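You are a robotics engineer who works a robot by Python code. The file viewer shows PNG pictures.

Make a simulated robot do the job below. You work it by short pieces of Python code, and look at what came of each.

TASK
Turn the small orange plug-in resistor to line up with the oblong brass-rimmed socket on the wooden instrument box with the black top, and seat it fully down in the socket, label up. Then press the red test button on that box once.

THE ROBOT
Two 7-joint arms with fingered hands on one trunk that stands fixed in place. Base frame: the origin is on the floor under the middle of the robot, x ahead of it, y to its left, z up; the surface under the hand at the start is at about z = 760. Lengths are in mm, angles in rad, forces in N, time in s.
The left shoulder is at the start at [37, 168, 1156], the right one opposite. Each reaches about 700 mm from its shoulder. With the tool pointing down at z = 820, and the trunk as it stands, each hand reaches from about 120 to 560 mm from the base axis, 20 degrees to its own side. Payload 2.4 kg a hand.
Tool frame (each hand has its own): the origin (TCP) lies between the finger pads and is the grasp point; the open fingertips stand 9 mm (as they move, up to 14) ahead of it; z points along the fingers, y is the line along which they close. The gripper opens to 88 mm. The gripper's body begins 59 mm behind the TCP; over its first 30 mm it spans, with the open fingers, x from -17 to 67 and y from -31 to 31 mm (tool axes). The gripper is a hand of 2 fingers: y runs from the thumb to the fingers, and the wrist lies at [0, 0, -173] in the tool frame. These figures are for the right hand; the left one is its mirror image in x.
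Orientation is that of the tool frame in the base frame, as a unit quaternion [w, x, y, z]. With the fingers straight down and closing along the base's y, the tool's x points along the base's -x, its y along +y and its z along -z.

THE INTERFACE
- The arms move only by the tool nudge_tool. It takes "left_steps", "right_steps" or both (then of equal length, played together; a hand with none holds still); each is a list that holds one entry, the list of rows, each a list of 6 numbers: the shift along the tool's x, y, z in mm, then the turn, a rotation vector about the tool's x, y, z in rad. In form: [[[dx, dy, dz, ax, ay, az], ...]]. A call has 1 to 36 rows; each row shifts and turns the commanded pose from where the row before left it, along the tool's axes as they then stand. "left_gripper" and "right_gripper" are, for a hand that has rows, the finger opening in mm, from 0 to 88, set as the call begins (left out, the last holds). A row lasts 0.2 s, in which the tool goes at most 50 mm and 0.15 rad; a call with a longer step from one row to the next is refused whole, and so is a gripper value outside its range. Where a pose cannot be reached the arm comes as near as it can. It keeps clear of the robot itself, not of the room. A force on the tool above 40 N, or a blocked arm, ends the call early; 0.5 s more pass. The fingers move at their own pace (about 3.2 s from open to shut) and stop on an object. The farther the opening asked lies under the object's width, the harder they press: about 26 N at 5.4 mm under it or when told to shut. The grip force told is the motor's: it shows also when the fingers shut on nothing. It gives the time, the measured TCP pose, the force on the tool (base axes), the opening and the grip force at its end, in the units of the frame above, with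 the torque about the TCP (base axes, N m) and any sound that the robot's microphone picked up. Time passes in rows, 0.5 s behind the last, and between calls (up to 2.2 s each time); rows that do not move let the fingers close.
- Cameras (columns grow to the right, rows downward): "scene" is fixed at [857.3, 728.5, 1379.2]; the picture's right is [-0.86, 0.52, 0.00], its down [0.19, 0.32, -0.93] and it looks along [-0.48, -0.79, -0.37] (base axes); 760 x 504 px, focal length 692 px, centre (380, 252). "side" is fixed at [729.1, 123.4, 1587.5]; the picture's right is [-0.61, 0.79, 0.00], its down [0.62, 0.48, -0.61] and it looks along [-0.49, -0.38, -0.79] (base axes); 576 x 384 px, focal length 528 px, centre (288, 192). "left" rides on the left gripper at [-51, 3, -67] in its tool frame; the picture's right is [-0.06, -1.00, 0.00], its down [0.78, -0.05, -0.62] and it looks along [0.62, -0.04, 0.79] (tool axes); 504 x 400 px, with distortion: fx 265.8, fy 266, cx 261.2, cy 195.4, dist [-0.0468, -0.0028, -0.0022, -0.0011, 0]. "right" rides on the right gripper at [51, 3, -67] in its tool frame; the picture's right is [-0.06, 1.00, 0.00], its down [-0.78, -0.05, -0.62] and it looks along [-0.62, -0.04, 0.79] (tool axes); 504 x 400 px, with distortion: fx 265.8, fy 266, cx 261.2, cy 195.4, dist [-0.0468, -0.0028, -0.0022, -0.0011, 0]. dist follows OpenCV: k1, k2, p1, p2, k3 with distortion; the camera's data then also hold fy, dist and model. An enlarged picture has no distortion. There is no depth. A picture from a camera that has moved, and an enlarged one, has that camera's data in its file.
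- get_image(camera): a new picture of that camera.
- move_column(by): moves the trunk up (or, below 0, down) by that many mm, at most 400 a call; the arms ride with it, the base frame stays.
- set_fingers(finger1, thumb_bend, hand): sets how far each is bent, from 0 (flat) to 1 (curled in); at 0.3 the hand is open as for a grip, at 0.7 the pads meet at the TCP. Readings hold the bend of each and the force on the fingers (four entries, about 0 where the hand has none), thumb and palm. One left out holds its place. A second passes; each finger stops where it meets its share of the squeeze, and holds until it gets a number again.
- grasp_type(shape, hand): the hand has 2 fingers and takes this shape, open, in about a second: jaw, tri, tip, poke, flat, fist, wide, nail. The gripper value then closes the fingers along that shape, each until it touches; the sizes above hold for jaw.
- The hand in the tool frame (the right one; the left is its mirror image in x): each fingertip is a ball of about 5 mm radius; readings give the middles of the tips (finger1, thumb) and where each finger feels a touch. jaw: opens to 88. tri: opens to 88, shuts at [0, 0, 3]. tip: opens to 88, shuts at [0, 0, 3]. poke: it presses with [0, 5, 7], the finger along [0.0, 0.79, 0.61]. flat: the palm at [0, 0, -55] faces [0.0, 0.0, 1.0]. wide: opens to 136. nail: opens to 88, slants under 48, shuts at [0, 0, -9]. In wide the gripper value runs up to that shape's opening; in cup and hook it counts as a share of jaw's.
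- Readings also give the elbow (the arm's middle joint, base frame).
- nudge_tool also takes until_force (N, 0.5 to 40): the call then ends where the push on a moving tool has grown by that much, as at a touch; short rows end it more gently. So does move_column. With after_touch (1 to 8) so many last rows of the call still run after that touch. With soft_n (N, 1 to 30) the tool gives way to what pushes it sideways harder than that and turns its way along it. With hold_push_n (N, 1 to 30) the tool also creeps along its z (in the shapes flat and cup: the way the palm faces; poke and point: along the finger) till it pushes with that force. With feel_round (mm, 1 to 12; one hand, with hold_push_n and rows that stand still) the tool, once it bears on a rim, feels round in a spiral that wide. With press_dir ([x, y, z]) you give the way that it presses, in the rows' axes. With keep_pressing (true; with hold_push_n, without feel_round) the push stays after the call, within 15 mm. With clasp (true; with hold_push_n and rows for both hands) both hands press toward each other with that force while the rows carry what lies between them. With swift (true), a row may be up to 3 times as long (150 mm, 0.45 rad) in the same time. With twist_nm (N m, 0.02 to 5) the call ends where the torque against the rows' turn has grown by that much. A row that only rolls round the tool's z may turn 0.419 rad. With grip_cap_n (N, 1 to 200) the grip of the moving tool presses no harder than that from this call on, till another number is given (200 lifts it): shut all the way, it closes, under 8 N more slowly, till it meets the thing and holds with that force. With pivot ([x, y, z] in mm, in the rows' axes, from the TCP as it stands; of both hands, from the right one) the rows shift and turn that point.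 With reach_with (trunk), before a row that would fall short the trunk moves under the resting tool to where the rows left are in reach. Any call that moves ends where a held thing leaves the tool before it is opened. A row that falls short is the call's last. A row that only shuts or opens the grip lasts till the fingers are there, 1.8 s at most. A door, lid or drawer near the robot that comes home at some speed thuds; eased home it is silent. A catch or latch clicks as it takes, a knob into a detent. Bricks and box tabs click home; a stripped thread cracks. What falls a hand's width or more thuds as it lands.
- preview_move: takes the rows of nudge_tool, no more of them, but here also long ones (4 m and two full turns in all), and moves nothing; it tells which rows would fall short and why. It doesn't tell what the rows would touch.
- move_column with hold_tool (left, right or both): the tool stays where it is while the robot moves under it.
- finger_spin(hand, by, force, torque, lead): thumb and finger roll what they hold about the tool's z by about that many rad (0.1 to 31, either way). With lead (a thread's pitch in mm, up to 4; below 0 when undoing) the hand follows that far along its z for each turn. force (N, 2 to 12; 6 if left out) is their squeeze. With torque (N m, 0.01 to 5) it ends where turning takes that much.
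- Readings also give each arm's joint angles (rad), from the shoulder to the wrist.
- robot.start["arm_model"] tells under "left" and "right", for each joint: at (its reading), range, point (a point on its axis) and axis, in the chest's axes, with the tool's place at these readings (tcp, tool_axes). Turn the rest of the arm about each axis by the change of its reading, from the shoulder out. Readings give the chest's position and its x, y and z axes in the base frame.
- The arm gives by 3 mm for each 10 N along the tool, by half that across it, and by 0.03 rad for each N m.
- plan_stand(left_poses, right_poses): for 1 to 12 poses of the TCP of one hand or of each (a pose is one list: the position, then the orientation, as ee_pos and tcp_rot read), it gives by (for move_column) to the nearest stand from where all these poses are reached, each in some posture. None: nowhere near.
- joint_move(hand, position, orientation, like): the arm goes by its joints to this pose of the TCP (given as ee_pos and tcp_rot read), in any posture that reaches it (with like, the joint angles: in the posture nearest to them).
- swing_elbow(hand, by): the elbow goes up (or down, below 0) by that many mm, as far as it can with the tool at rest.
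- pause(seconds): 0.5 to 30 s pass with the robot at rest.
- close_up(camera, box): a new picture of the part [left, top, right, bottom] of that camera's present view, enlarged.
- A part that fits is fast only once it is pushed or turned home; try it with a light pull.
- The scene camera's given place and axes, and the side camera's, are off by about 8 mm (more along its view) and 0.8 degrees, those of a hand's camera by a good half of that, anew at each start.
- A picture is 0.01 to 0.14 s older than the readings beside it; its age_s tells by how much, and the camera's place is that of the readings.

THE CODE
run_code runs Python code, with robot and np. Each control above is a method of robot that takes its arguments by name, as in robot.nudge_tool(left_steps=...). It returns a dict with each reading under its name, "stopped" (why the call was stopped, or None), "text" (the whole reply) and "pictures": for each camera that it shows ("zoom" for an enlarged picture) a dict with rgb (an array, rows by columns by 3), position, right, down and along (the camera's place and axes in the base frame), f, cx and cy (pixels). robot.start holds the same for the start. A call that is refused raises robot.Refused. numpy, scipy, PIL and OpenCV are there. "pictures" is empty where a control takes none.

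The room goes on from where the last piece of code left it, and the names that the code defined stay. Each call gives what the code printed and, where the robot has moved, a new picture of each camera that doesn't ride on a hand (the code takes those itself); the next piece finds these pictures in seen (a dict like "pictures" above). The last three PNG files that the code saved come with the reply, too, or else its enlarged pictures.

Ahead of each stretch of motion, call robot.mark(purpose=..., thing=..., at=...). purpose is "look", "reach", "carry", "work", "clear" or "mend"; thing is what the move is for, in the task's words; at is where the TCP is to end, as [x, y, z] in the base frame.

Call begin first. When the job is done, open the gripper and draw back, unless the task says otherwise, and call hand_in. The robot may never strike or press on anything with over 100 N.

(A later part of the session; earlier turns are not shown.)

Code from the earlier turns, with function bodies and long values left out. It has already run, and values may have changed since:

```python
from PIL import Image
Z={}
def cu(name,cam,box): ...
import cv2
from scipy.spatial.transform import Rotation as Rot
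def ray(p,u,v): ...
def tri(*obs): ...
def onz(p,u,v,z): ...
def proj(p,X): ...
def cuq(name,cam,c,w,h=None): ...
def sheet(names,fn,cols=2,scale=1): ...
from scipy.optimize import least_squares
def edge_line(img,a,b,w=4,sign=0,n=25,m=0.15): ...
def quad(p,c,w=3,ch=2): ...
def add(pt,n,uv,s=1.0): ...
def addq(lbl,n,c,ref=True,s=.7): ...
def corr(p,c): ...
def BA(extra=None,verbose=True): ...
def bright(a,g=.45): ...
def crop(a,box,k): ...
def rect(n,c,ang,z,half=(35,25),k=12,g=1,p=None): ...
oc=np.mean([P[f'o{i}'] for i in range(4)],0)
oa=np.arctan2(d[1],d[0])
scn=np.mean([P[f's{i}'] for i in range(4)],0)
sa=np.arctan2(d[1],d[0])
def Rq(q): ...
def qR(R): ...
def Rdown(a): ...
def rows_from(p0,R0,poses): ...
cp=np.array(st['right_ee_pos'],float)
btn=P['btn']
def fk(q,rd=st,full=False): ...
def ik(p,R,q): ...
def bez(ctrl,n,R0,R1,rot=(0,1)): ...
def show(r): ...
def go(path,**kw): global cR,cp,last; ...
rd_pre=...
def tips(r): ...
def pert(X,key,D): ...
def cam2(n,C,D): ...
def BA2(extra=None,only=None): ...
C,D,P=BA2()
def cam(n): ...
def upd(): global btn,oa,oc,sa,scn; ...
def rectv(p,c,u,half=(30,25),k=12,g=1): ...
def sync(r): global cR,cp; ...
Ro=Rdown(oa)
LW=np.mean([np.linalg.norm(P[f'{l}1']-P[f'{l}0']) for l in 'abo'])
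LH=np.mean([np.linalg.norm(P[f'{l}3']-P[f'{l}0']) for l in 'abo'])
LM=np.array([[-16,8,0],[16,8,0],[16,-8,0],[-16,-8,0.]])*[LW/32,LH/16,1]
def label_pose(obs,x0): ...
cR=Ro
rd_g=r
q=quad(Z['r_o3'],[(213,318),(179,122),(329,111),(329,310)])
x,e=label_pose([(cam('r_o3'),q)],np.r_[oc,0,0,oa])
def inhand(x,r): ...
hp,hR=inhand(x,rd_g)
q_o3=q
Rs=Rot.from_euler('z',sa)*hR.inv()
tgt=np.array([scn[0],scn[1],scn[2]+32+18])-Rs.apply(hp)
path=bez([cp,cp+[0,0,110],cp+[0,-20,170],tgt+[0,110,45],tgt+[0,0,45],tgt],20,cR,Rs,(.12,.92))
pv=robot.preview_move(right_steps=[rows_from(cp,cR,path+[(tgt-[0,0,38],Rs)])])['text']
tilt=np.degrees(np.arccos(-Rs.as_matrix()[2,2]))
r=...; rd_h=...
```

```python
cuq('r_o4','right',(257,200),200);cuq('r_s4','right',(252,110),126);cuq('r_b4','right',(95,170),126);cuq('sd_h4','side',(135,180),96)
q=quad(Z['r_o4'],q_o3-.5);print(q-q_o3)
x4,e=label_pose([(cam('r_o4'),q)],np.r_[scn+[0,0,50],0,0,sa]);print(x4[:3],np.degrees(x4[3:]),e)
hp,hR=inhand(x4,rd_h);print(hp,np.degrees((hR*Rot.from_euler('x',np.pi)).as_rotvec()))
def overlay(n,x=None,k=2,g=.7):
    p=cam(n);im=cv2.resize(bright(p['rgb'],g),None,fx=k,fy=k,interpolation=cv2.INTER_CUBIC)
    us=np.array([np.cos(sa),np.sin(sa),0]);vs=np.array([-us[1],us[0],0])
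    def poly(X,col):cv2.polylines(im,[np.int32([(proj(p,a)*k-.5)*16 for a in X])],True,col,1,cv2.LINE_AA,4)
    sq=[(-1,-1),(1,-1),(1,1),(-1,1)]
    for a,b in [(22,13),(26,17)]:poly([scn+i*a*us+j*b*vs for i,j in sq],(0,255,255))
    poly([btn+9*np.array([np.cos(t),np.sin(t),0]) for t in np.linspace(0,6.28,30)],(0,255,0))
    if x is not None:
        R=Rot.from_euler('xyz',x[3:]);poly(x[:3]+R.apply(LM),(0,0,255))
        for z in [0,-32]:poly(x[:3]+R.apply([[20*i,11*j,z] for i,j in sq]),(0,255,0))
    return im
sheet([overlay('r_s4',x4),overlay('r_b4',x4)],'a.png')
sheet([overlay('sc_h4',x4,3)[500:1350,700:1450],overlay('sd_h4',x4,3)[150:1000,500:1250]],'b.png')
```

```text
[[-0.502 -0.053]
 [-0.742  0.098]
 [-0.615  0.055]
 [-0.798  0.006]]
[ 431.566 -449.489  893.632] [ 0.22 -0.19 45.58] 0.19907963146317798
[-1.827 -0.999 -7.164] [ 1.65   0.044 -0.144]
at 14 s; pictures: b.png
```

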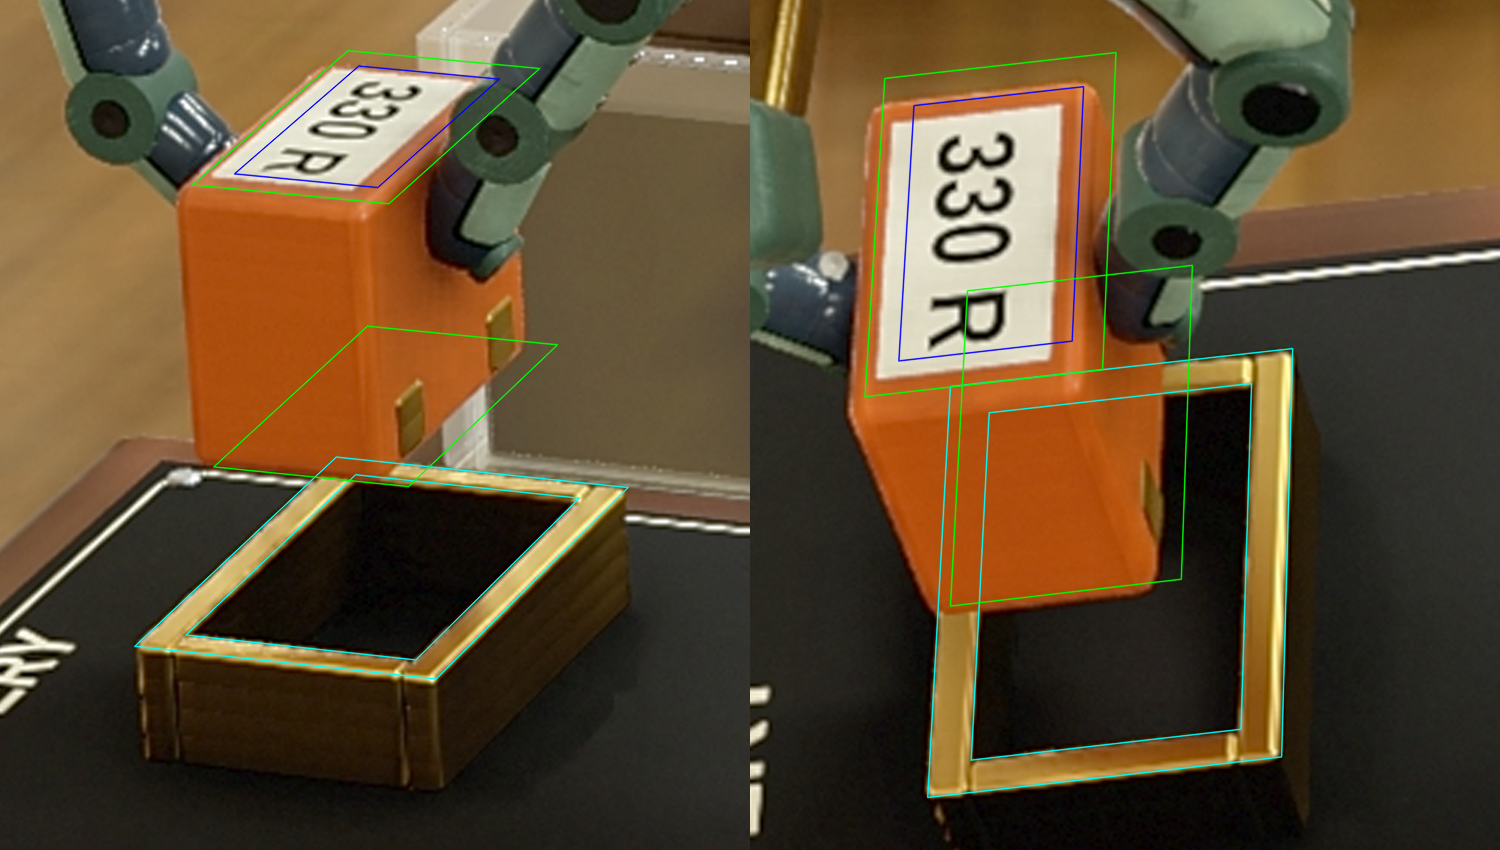

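View /workdir/runs/start0/a.png

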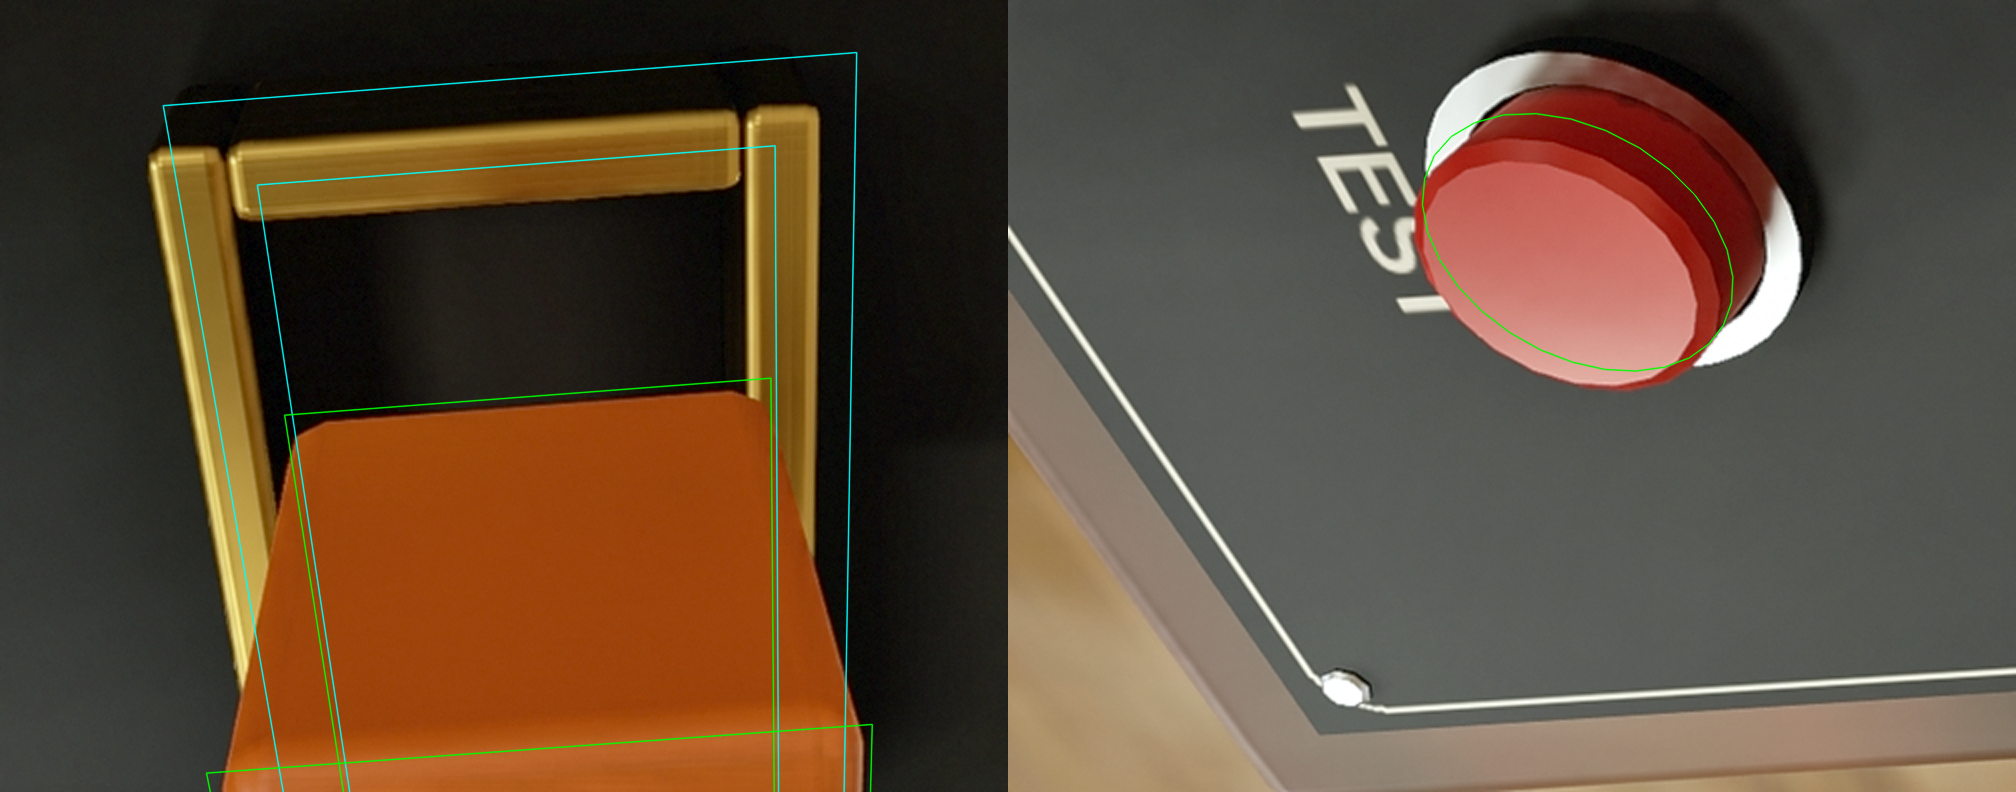

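```python
for n,r in [('r_o1',rd_pre),('r_o3',rd_g),('r_hov',rd_h),('r_o4',rd_h),('r_s4',rd_h)]:
    R=Rq(r['right_tcp_rot']);print(n,Z[n]['position'],R.inv().apply(Z[n]['position']-r['right_ee_pos']),R.inv().apply(Z[n]['along']))
```

```text
r_o1 [427.6 -14.7 897.6] [ 51.571   3.578 -68.716] [-0.616 -0.04   0.787]
r_o3 [426.9 -15.  854.9] [ 51.633   0.868 -68.079] [-0.616 -0.039  0.786]
r_hov [ 469.2 -412.9  955.8] [ 50.809   1.685 -69.149] [-0.616 -0.04   0.786]
r_o4 [ 469.2 -412.9  955.8] [ 50.809   1.685 -69.149] [-0.616 -0.04   0.786]
r_s4 [ 469.2 -412.9  955.8] [ 50.809   1.685 -69.149] [-0.616 -0.04   0.786]
at 14 s; pictures: none, as the robot has not moved
```

```python
q_sd=quad(Z['sd_h4'],[(270.2,84.2),(266.2,169.5),(208.2,176.2),(213.2,90.5)],w=2);print(q_sd)
q_sc=[None,np.array([351.9,230.5]),np.array([303.8,226.2]),np.array([345.2,190.5])]
q_r=quad(Z['r_o4'],q_o3-.5)
us=np.array([np.cos(sa),np.sin(sa),0]);vs=np.array([-us[1],us[0],0])
def f(x):
    X=x[:3]+Rot.from_euler('xyz',x[3:6]).apply(LM);c=x[6:12];r=[]
    for p,q,s in [(cam('sd_h4'),q_sd,.7),(cam('sc_h4'),q_sc,1),(corr(cam('r_o4'),c),q_r,.5)]:
        for i in range(4):
            if q[i] is not None:r+=list((proj(p,X[i])-q[i])/s)
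    ps=corr(cam('r_s4'),c);pb=corr(cam('r_b4'),c)
    for Xs,uv in [(scn+26*us+17*vs,(147,149)),(scn+26*us-17*vs,(820,103)),(scn+22*us+13*vs,(236,221)),(scn+22*us-13*vs,(745,186))]:
        r+=list((proj(ps,Xs-[0,0,.3])-np.array(uv)/2)/2)
    r+=list((proj(pb,P['w1'])-np.array([1346-1008,688])/2)/3)
    r+=list((proj(pb,btn)-np.array([1561-1008,271])/2)/3)
    r+=list(c/[2,2,2,.004,.004,.004])
    return np.array(r)
s=least_squares(f,np.r_[x4,np.zeros(6)],x_scale='jac');print(s.fun)
x5=s.x[:6];c5=s.x[6:];print(x5[:3],np.degrees(x5[3:]),c5)
bot=x5[:3]+Rot.from_euler('xyz',x5[3:]).apply([0,0,-32]);d=bot-scn;print('bottom rel socket',d,d@us,d@vs)
print('btn from hand cam',onz(corr(cam('r_b4'),c5),(1561-1008)/2,271/2,btn[2]),btn)
print(cp,rd_h['right_ee_pos'])
```

```text
[[270.838  84.691]
 [266.662 170.008]
 [208.694 176.44 ]
 [213.963  90.921]]
[-0.021 -0.267  0.781 -0.704  0.973 -0.079  0.379  0.262 -0.616 -0.014 -0.37  -0.069 -0.416 -0.361 -0.411 -0.025  0.254 -0.192  0.09   0.137  0.439
 -0.116 -1.617 -0.311  0.797 -1.005 -0.634  1.075 -0.416  0.823 -0.376 -0.149  1.383  0.102  0.867 -0.82  -0.683 -0.005 -0.143 -1.25 ]
[ 434.315 -449.333  893.768] [ 0.399 -0.222 45.768] [ 1.734 -1.639 -1.366 -0.    -0.001 -0.005]
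bottom rel socket [ 0.31  -2.253 17.366] -1.38992042491147 -1.8001139239417459
btn from hand cam [ 377.146 -397.462  840.872] [ 377.444 -397.868  840.872]
[ 435.913 -447.376  888.354] [433.7, -449.0, 886.5]
at 14 s; pictures: none, as the robot has not moved
```

```python
p0=cp.copy();dxy=np.array([-d[0],-d[1],0])
dz=np.cumsum([2,3.5,3.5,3,2.5,2.5,2.5,2.5,2.5,2,1.5,1.5,1.2,1,1,1,1,1])
fr=[.35,.75,1]+[1]*(len(dz)-3)
path=[(p0+dxy*a-[0,0,z],cR) for a,z in zip(fr,dz)]
robot.mark(purpose='carry',thing='orange plug-in resistor',at=[434.,-447.,856.])
r=go(path,until_force=5);show(r);rd_i=r;print(r['text'][-400:])
cuq('r_o5','right',(257,170),250);cuq('sc_h5','scene',(250,265),126);cuq('sd_h5','side',(135,180),96)
sheet(['r_o5','sd_h5'],'a.png',scale=1.5);Image.fromarray(Z['sc_h5']['rgb']).resize((1520,1008),Image.LANCZOS).save('b.png')
```

```text
stopped stopped in row 17 (right hand): the force on the tool changed by as much as was asked; the commanded pose now lies on the row's line, as far along as the tool got
clock 17.8
right_ee_pos [433.5, -445.9, 857.0]
right_tcp_rot [0.011, 0.922, 0.386, 0.006]
right_force [1.3, 1.0, 2.5]
right_moment [0.04, 0.01, 0.01]
right_opening 18.7
right_gripper_force 17.8
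right_fingertips [[0.0, 13.5, 2.5], [0.2, -13.0, 2.1]]
right_finger forces [17.3, 0.1, 0.1, 0.0, 17.4, 0.1]
right_joint angles [1.068, 0.981, -1.026, 0.901, 1.285, -1.398, 0.635]
right_elbow [189.2, -379.3, 1077.3]
left_ee_pos [354.3, -55.6, 1221.5]
chest position [21.7, -1.3, 1156.1]
yaw 45.44 z [ 0.02  -0.016 -1.   ]
3]
right joints allow a turn about the tool's z of: [2.443, -3.665]
trunk travel left (down, up): [-385.0, 464.0]
chest position: [21.7, -1.3, 1156.1]
chest axes: [[0.9973, 0.0001, -0.0731], [0.0, 1.0, 0.0015], [0.0731, -0.0015, 0.9973]]
stopped in row 17 (right hand): the force on the tool changed by as much as was asked; the commanded pose now lies on the row's line, as far along as the tool got
at 18 s; pictures: scene, side, a.png, b.png
```

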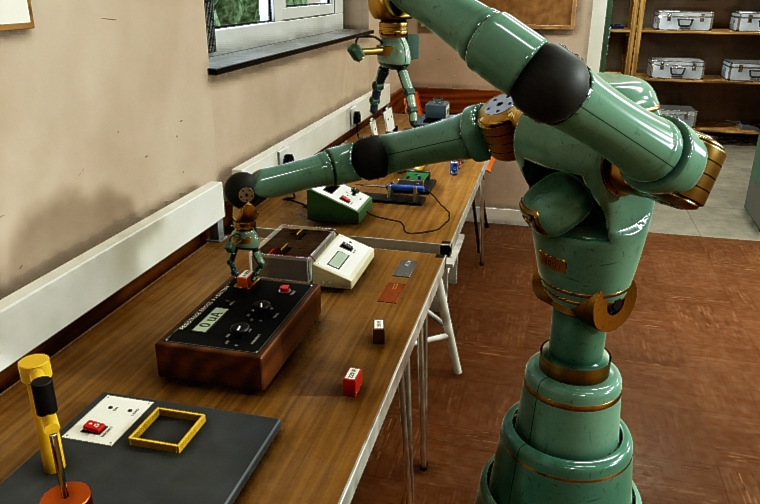

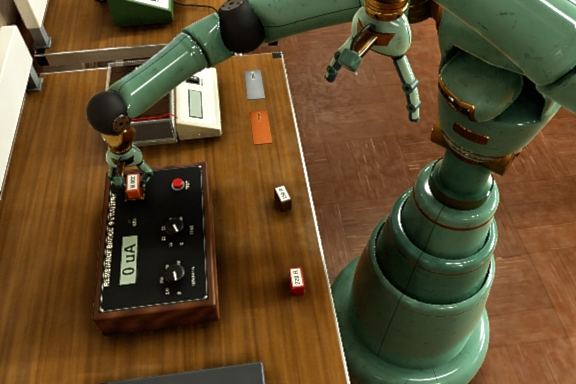

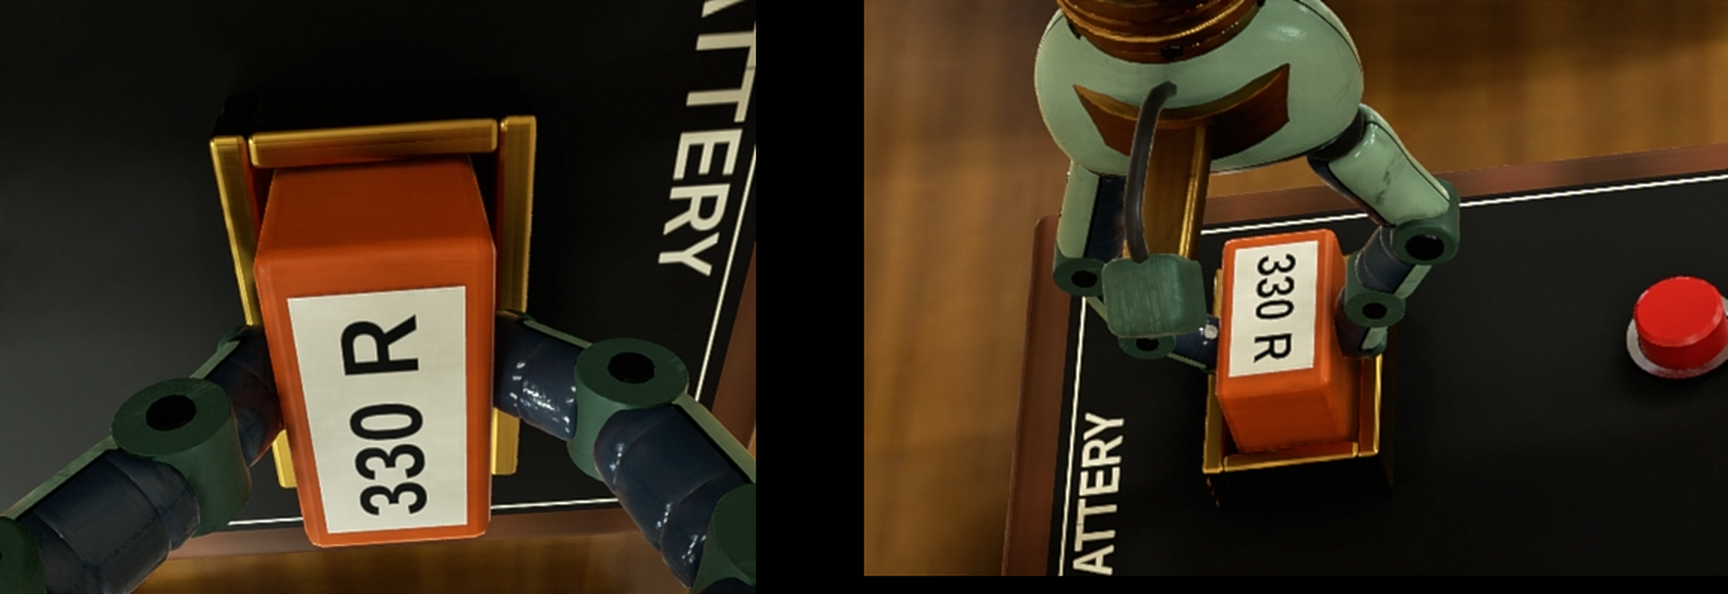

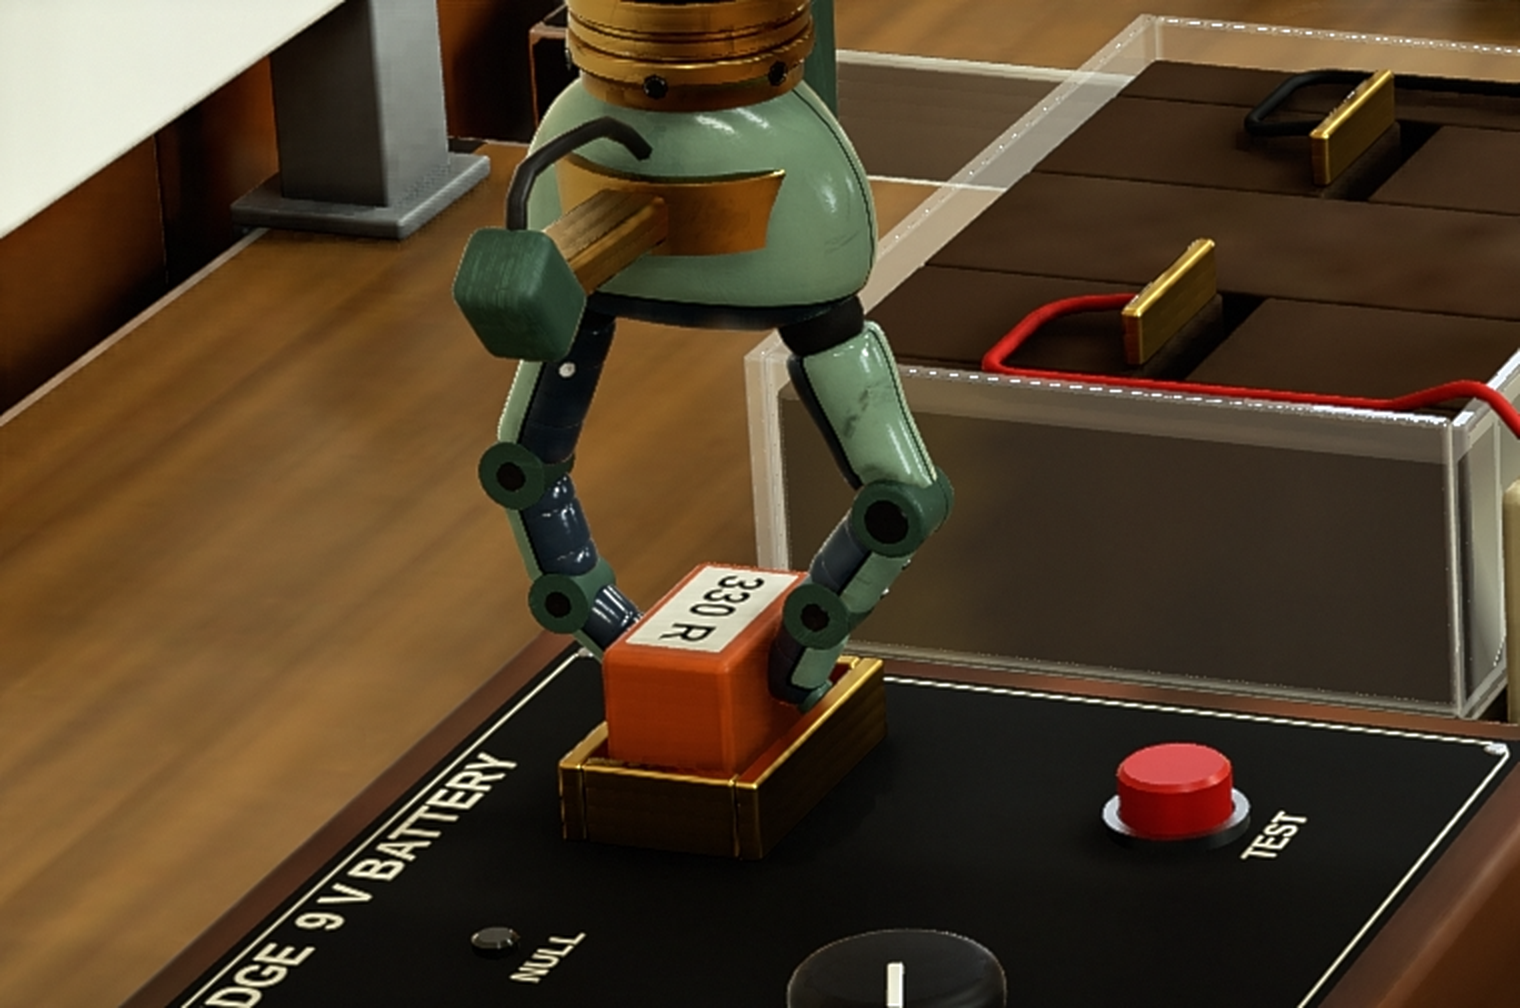

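```python
def meas(nsd,nsc,x0,occl=True):
    X=x0[:3]+Rot.from_euler('xyz',x0[3:]).apply(LM);obs=[]
    for n in [nsd,nsc]:
        q=np.array([proj(cam(n),a) for a in X])
        for w in (4,2):q=quad(Z[n],q-.5,w=w)
        q=list(q)
        if n==nsc and occl:q[0]=None
        obs.append((cam(n),q))
    x,e=label_pose(obs,x0);print('label',x[:3],'rel rim',x[:3]-scn,np.degrees(x[3:]),'err',round(e,2));return x
x6=meas('sd_h5','sc_h5',np.r_[scn+[0,0,18.8],0,0,sa])
sync(rd_i)
robot.mark(purpose='work',thing='orange plug-in resistor',at=[434.,-447.,855.5])
r=go([(cp-[0,0,z],cR) for z in [.8,1.6,2.3,3,3.6,4.2]],until_force=9);show(r);rd_p=r
print([l for l in r['text'].split('\n') if not l.startswith(('left','right','chest','trunk'))])
cuq('sc_h6','scene',(250,265),126);cuq('sd_h6','side',(135,180),96)
x7=meas('sd_h6','sc_h6',x6)
Image.fromarray(Z['sc_h6']['rgb']).resize((1520,1008),Image.LANCZOS).save('b.png')
```

```text
label [ 434.901 -445.771  862.74 ] rel rim [ 0.97   1.064 18.337] [ 0.198 -0.148 45.534] err 0.75
stopped None
clock 19.1
right_ee_pos [434.4, -444.8, 854.6]
right_tcp_rot [0.011, 0.922, 0.386, 0.006]
right_force [1.4, 0.9, 8.0]
right_moment [0.01, 0.01, 0.02]
right_opening 18.7
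right_gripper_force 18.0
right_fingertips [[0.0, 13.5, 2.5], [0.2, -13.0, 2.1]]
right_finger forces [18.2, 0.0, 0.1, 0.0, 18.1, 0.0]
right_joint angles [1.068, 0.976, -1.025, 0.89, 1.283, -1.395, 0.63]
right_elbow [188.5, -380.1, 1074.2]
left_ee_pos [354.1, -55.4, 1221.5]
chest position [21.2, -1.9, 1157.1]
yaw 45.44 z [ 0.02  -0.016 -1.   ]
['clock: 19.1']
label [ 435.015 -445.54   862.83 ] rel rim [ 1.084  1.296 18.426] [ 0.12   0.128 45.428] err 0.17
at 19 s; pictures: scene, side, b.png
```

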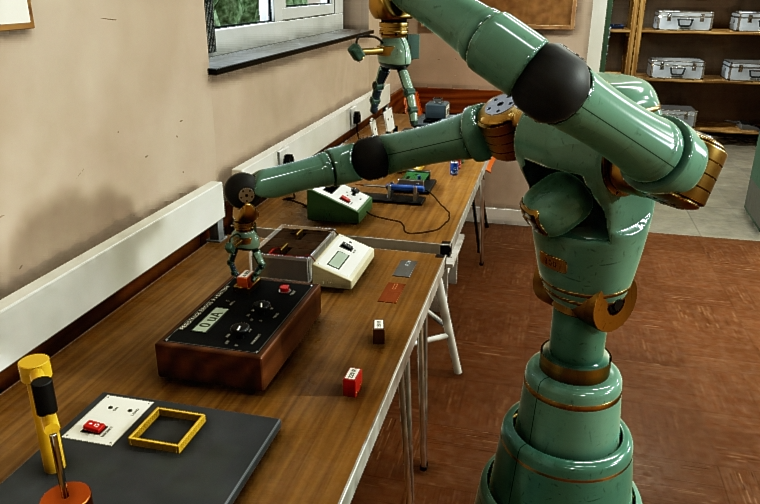

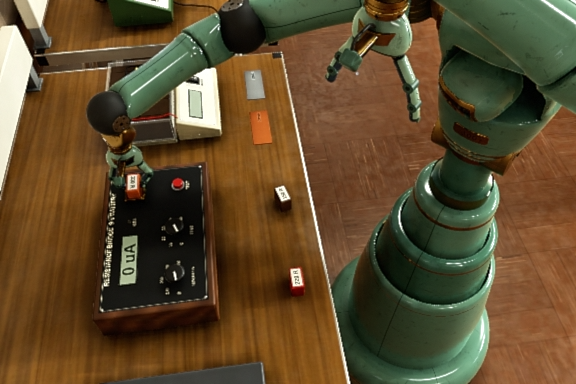

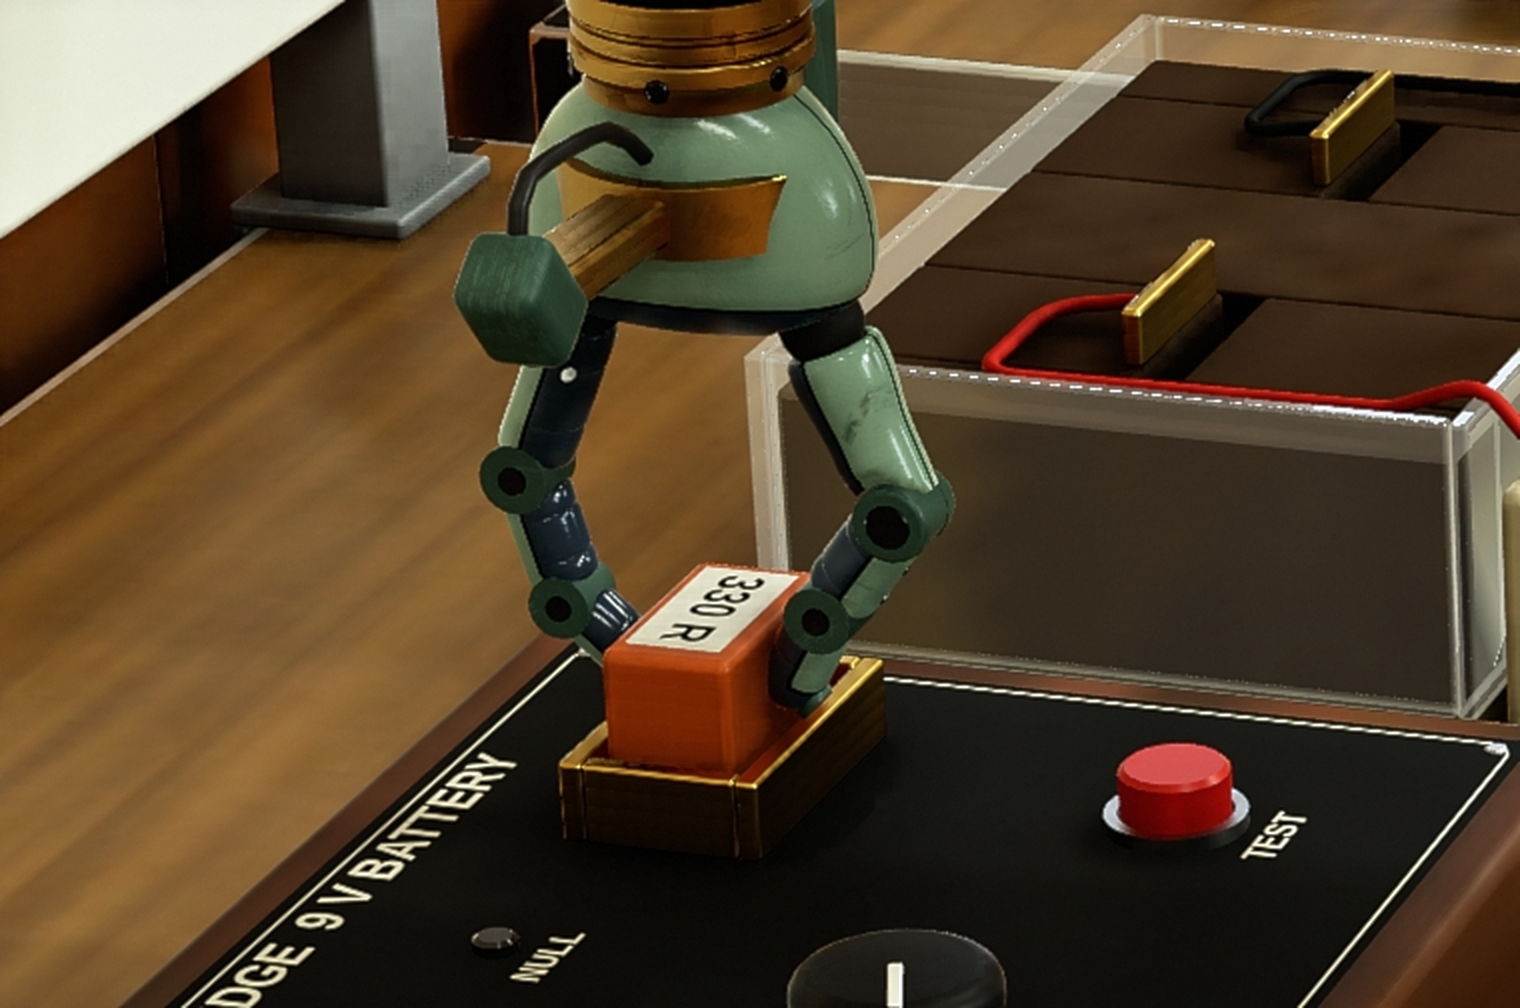

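```python
robot.mark(purpose='clear',thing='orange plug-in resistor',at=[float(cp[0]),float(cp[1]),float(cp[2]+30)])
r=go([(cp+[0,0,z],cR) for z in [1,2,3,4,9,17,25,30]],right_gripper=36);show(r);rd_c=r
cuq('sc_h7','scene',(250,265),126);cuq('sd_h7','side',(135,180),96)
x8=meas('sd_h7','sc_h7',x7);print(cp)
if r['stopped'] is None and abs(x8[2]-x7[2])<1:
    cp=(cp+np.array(r['right_ee_pos']))/2
    tgt=np.array([377.3,-397.7,858.])+[-1.0,.3,0]
    robot.mark(purpose='reach',thing='red test button',at=[float(v) for v in tgt])
    r=go(bez([cp,cp+[-15,13,8],tgt+[0,0,35],tgt],10,cR,Rdown(sa)),right_gripper=0,grip_cap_n=10);show(r);rd_b=r
    cuq('r_b8','right',(257,190),160);cuq('sc_h8','scene',(270,275),126);cuq('sd_h8','side',(165,180),96)
    sheet(['r_b8','sd_h8'],'a.png',scale=1.5);Image.fromarray(Z['sc_h8']['rgb']).resize((1520,1008),Image.LANCZOS).save('b.png')
```

```text
stopped None
clock 22.8
right_ee_pos [435.2, -447.0, 881.5]
right_tcp_rot [0.011, 0.922, 0.386, 0.006]
right_force [0.1, 0.2, 0.5]
right_moment [0.01, 0.0, -0.04]
right_opening 36.8
right_gripper_force 0.1
right_fingertips [[0.3, 23.7, 2.9], [-0.2, -23.9, 2.5]]
right_finger forces [0.0, 0.0, 0.0, 0.0, 0.1, 0.0]
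right_joint angles [1.1, 1.019, -1.007, 0.969, 1.281, -1.466, 0.66]
right_elbow [181.4, -383.5, 1083.6]
left_ee_pos [354.3, -55.7, 1221.6]
chest position [22.1, -1.0, 1156.0]
yaw 45.44 z [ 0.02  -0.016 -1.   ]
label [ 434.473 -445.72   862.896] rel rim [ 0.542  1.116 18.493] [ 0.106  0.218 45.42 ] err 0.2
[ 433.5 -445.9  882.8]
stopped None
clock 25.2
right_ee_pos [376.6, -393.7, 857.1]
right_tcp_rot [0.001, 0.923, 0.386, 0.003]
right_force [0.2, 0.3, -0.3]
right_moment [-0.02, -0.02, 0.0]
right_opening 0.1
right_gripper_force 2.9
right_fingertips [[0.1, 3.4, 3.5], [-0.1, -4.3, 2.9]]
right_finger forces [0.1, 0.0, 0.0, 0.0, 0.1, 0.0]
right_joint angles [0.862, 1.232, -1.004, 1.484, 1.346, -1.365, 0.981]
right_elbow [124.8, -414.5, 1086.5]
left_ee_pos [354.3, -55.7, 1221.6]
chest position [21.8, -1.0, 1156.0]
yaw 45.39 z [ 0.006  0.    -1.   ]
at 25 s; pictures: scene, side, a.png, b.png
```

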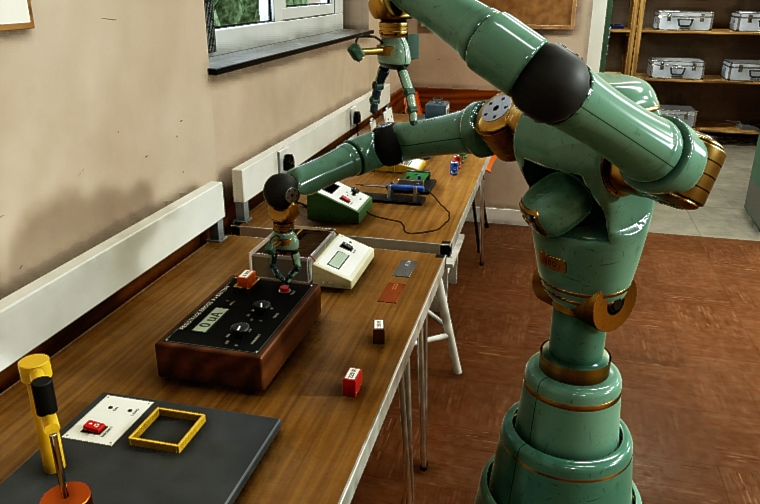

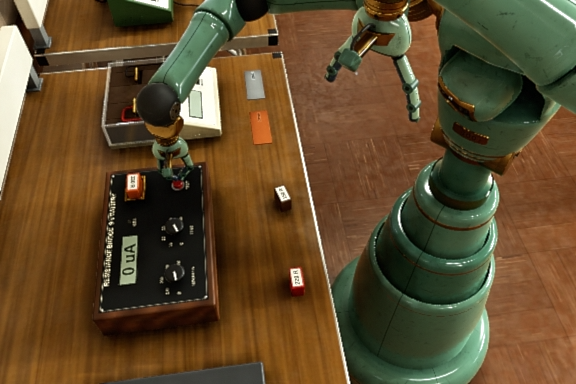

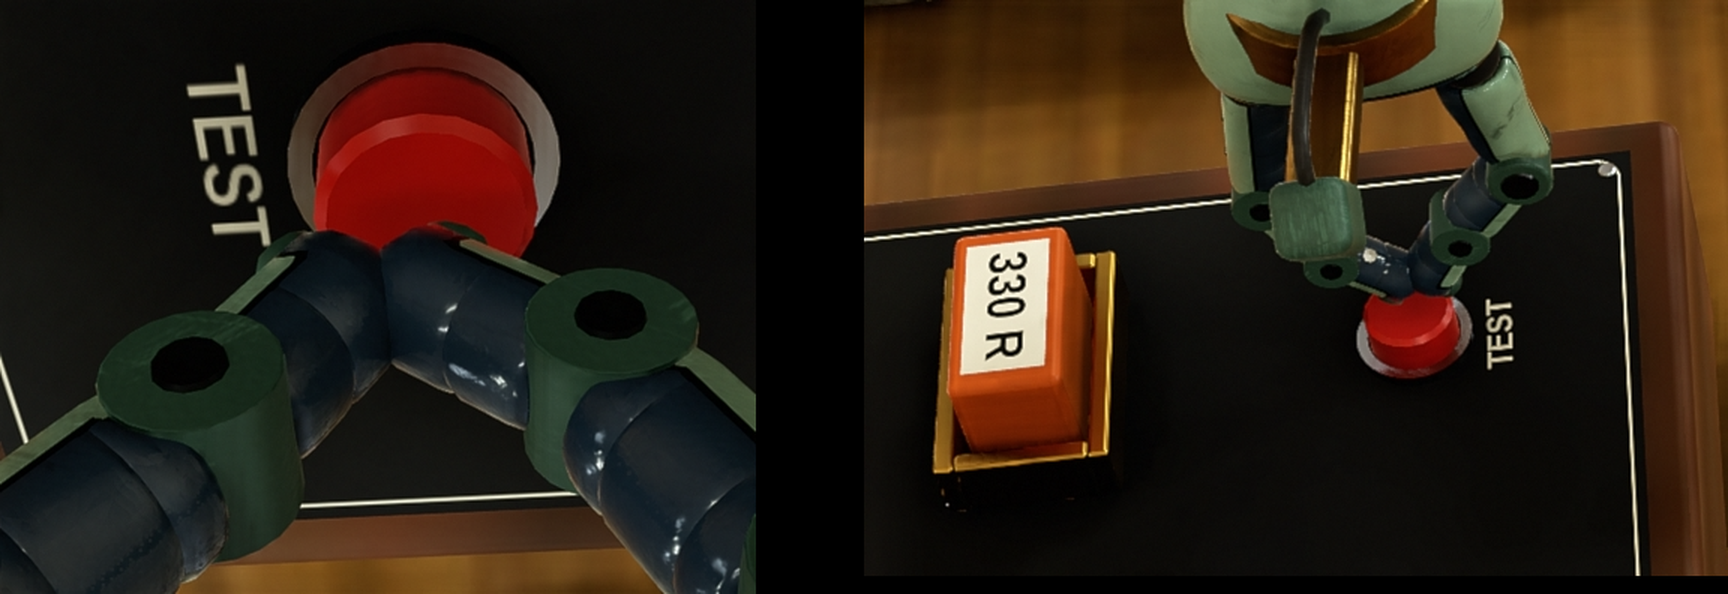

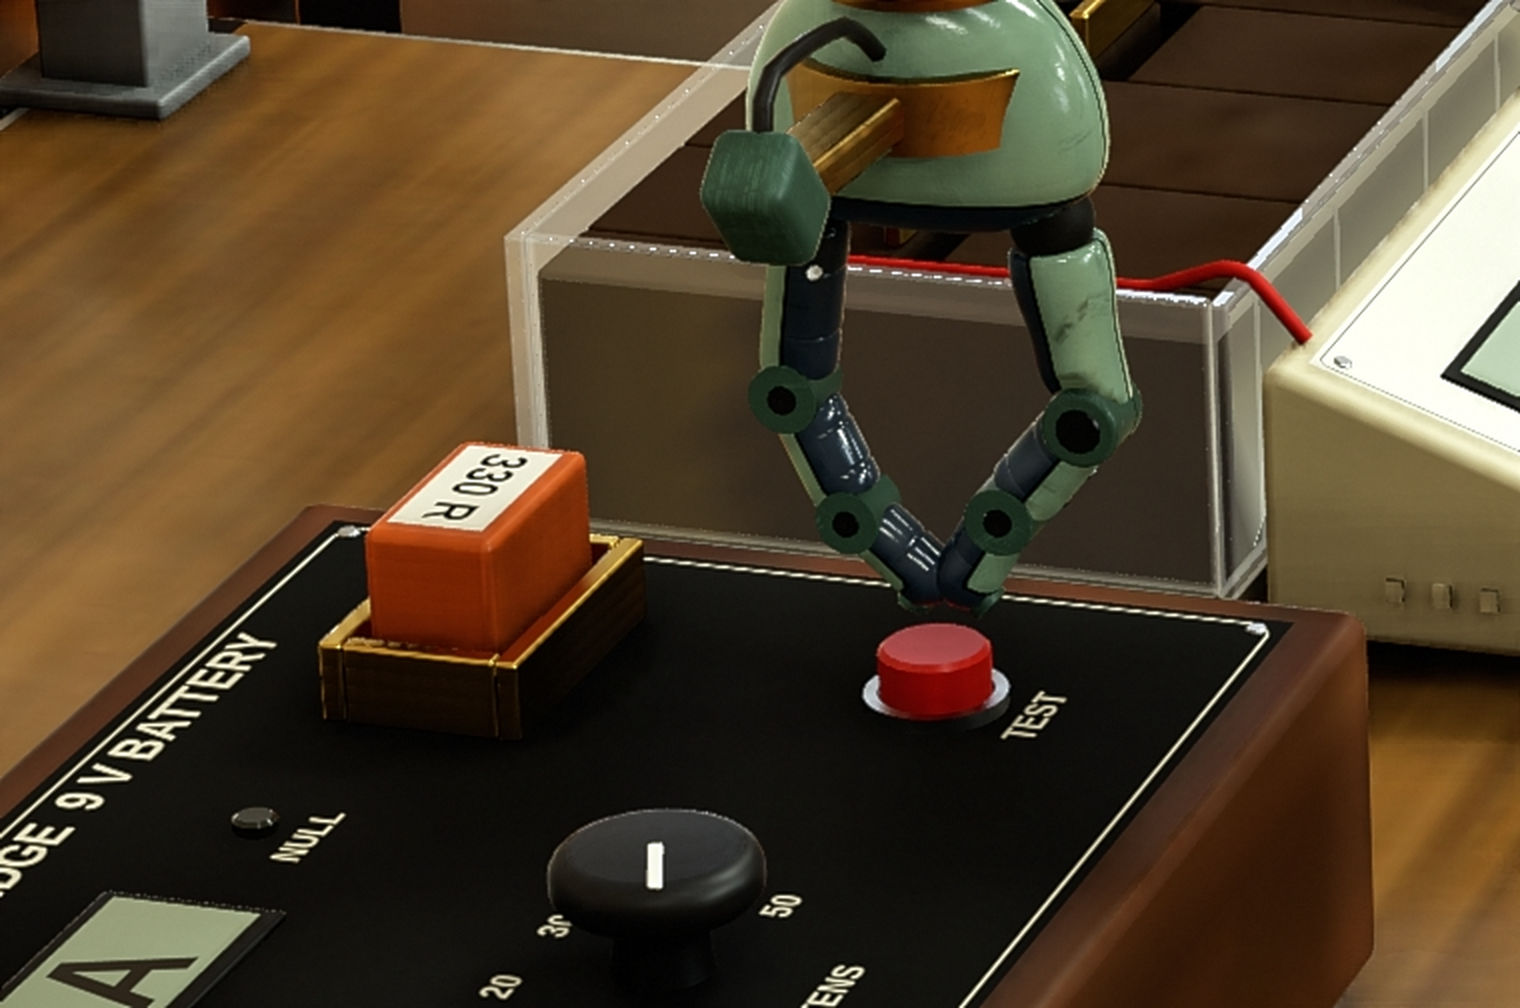

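```python
pc=cam('r_b8')
b_=onz(pc,426/1.5,216/1.5,btn[2]);t_=onz(pc,385/1.5,298/1.5,854.)
dxy=np.r_[(b_-t_)[:2],0];print(b_,t_,dxy, btn-tips(rd_b).mean(0))
dxy=(dxy+np.r_[(btn-tips(rd_b).mean(0))[:2],0])/2
assert np.linalg.norm(dxy)<5
p0=cp.copy()
dz=np.cumsum([1.5,2.5,2.5,2,1.5,1.2,1,1,1,.8]);fr=[.45,.9]+[1]*(len(dz)-2)
robot.mark(purpose='work',thing='red test button',at=[377.4,-397.8,845.])
r=go([(p0+dxy*a-[0,0,z],cR) for a,z in zip(fr,dz)],until_force=15);show(r);rd_pb=r
print([l for l in r['text'].split('\n') if not l.startswith(('left','right','chest','trunk'))])
cuq('sc_h9','scene',(270,275),126);cuq('sd_h9','side',(155,230),200)
Image.fromarray(Z['sd_h9']['rgb']).save('a.png');Image.fromarray(Z['sc_h9']['rgb']).resize((1520,1008),Image.LANCZOS).save('b.png')
```

```text
[ 374.598 -397.431  840.872] [ 373.671 -393.899  854.   ] [ 0.928 -3.532  0.   ] [  1.144  -4.485 -13.026]
stopped None
clock 27.3
right_ee_pos [377.2, -398.3, 844.8]
right_tcp_rot [0.001, 0.922, 0.386, 0.004]
right_force [1.9, -0.9, 5.8]
right_moment [-0.02, -0.03, -0.03]
right_opening 0.1
right_gripper_force 9.8
right_fingertips [[0.7, 2.2, 2.7], [0.1, -3.3, 1.8]]
right_finger forces [0.1, 0.0, 0.0, 0.0, 0.1, 0.1]
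right_joint angles [0.845, 1.21, -1.009, 1.431, 1.339, -1.332, 0.949]
right_elbow [131.7, -413.7, 1080.9]
left_ee_pos [354.1, -55.4, 1221.7]
chest position [21.7, -0.4, 1155.6]
yaw 45.43 z [ 0.008  0.001 -1.   ]
['clock: 27.3', 'heard: click']
at 27 s; pictures: scene, side, a.png, b.png
```

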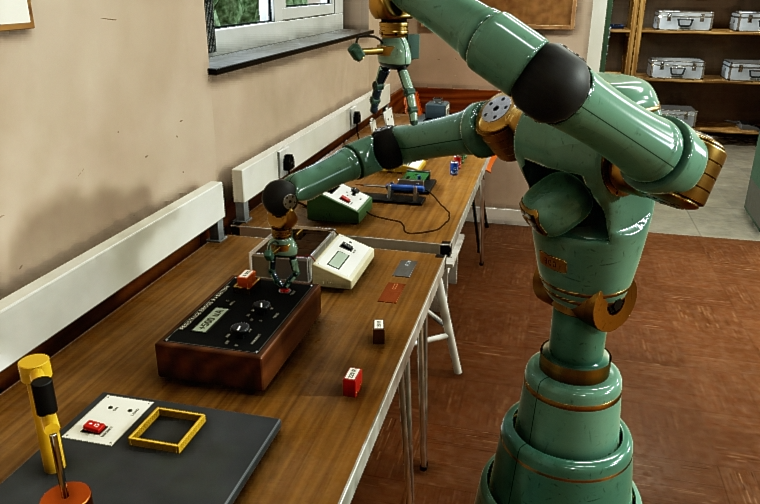

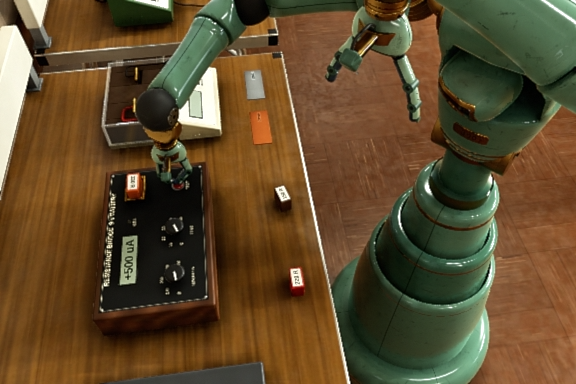

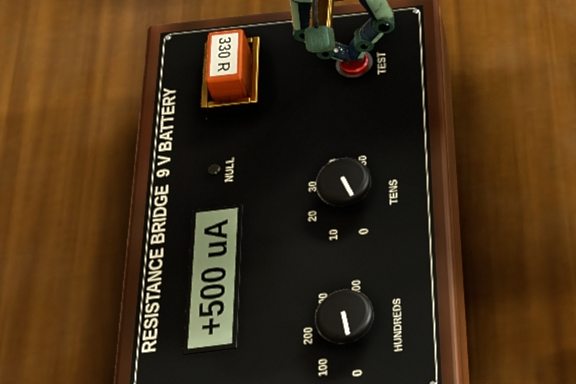

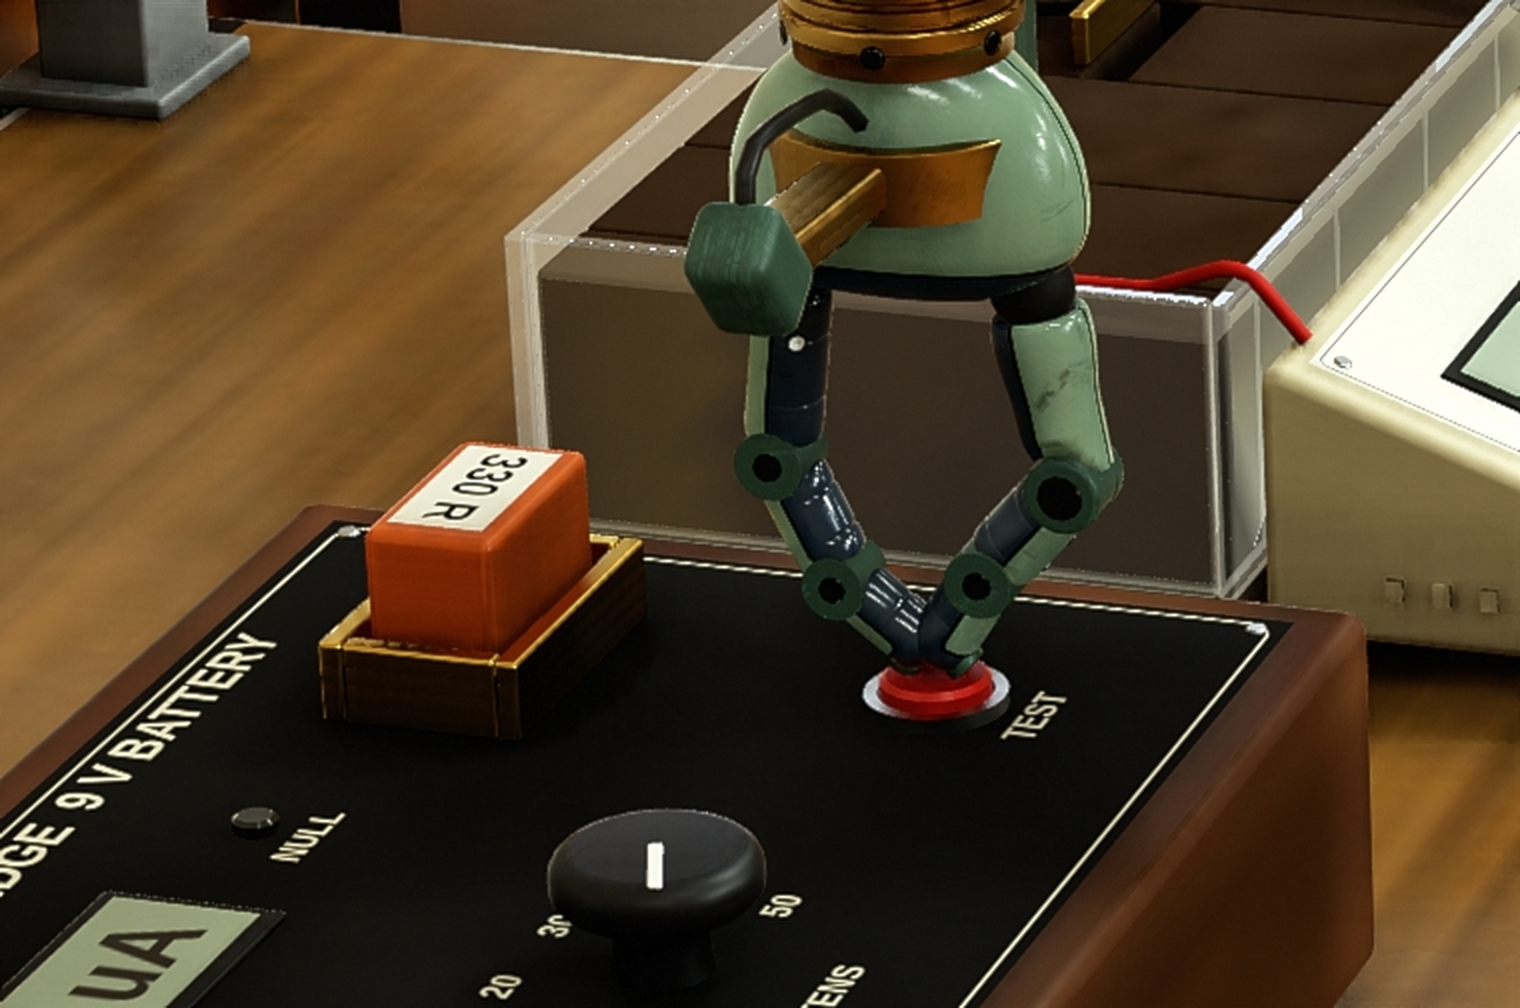

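```python
tgt=cp+[-45,30,150]
robot.mark(purpose='clear',thing='red test button',at=[float(v) for v in tgt])
path=bez([cp,cp+[0,0,80],tgt],13,cR,cR)[1:]
r=go(path,right_gripper=80,grip_cap_n=200);show(r)
print([l for l in r['text'].split('\n') if not l.startswith(('left','right','chest','trunk'))])
cuq('sc_h10','scene',(262,290),126);cuq('sd_h10','side',(150,185),96)
x9=meas('sd_h10','sc_h10',x8,occl=False)
Image.fromarray(Z['sd_h10']['rgb']).save('a.png');Image.fromarray(Z['sc_h10']['rgb']).save('b.png')
```

```text
stopped None
clock 30.2
right_ee_pos [330.7, -370.0, 993.9]
right_tcp_rot [0.0, 0.923, 0.386, 0.003]
right_force [-1.0, 0.9, -0.2]
right_moment [-0.01, -0.01, -0.02]
right_opening 78.7
right_gripper_force 0.1
right_fingertips [[-0.5, 44.9, 3.2], [0.4, -45.6, 4.2]]
right_finger forces [0.0, 0.0, 0.1, 0.0, 0.0, 0.1]
right_joint angles [1.002, 1.473, -0.841, 1.88, 1.539, -1.669, 1.162]
right_elbow [86.9, -436.8, 1144.6]
left_ee_pos [354.2, -55.7, 1221.6]
chest position [21.8, -0.9, 1155.6]
yaw 45.39 z [ 0.006  0.002 -1.   ]
['clock: 30.2']
label [ 434.463 -445.761  862.841] rel rim [ 0.532  1.075 18.438] [-0.098  0.152 45.407] err 0.29
at 30 s; pictures: scene, side, a.png, b.png
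```

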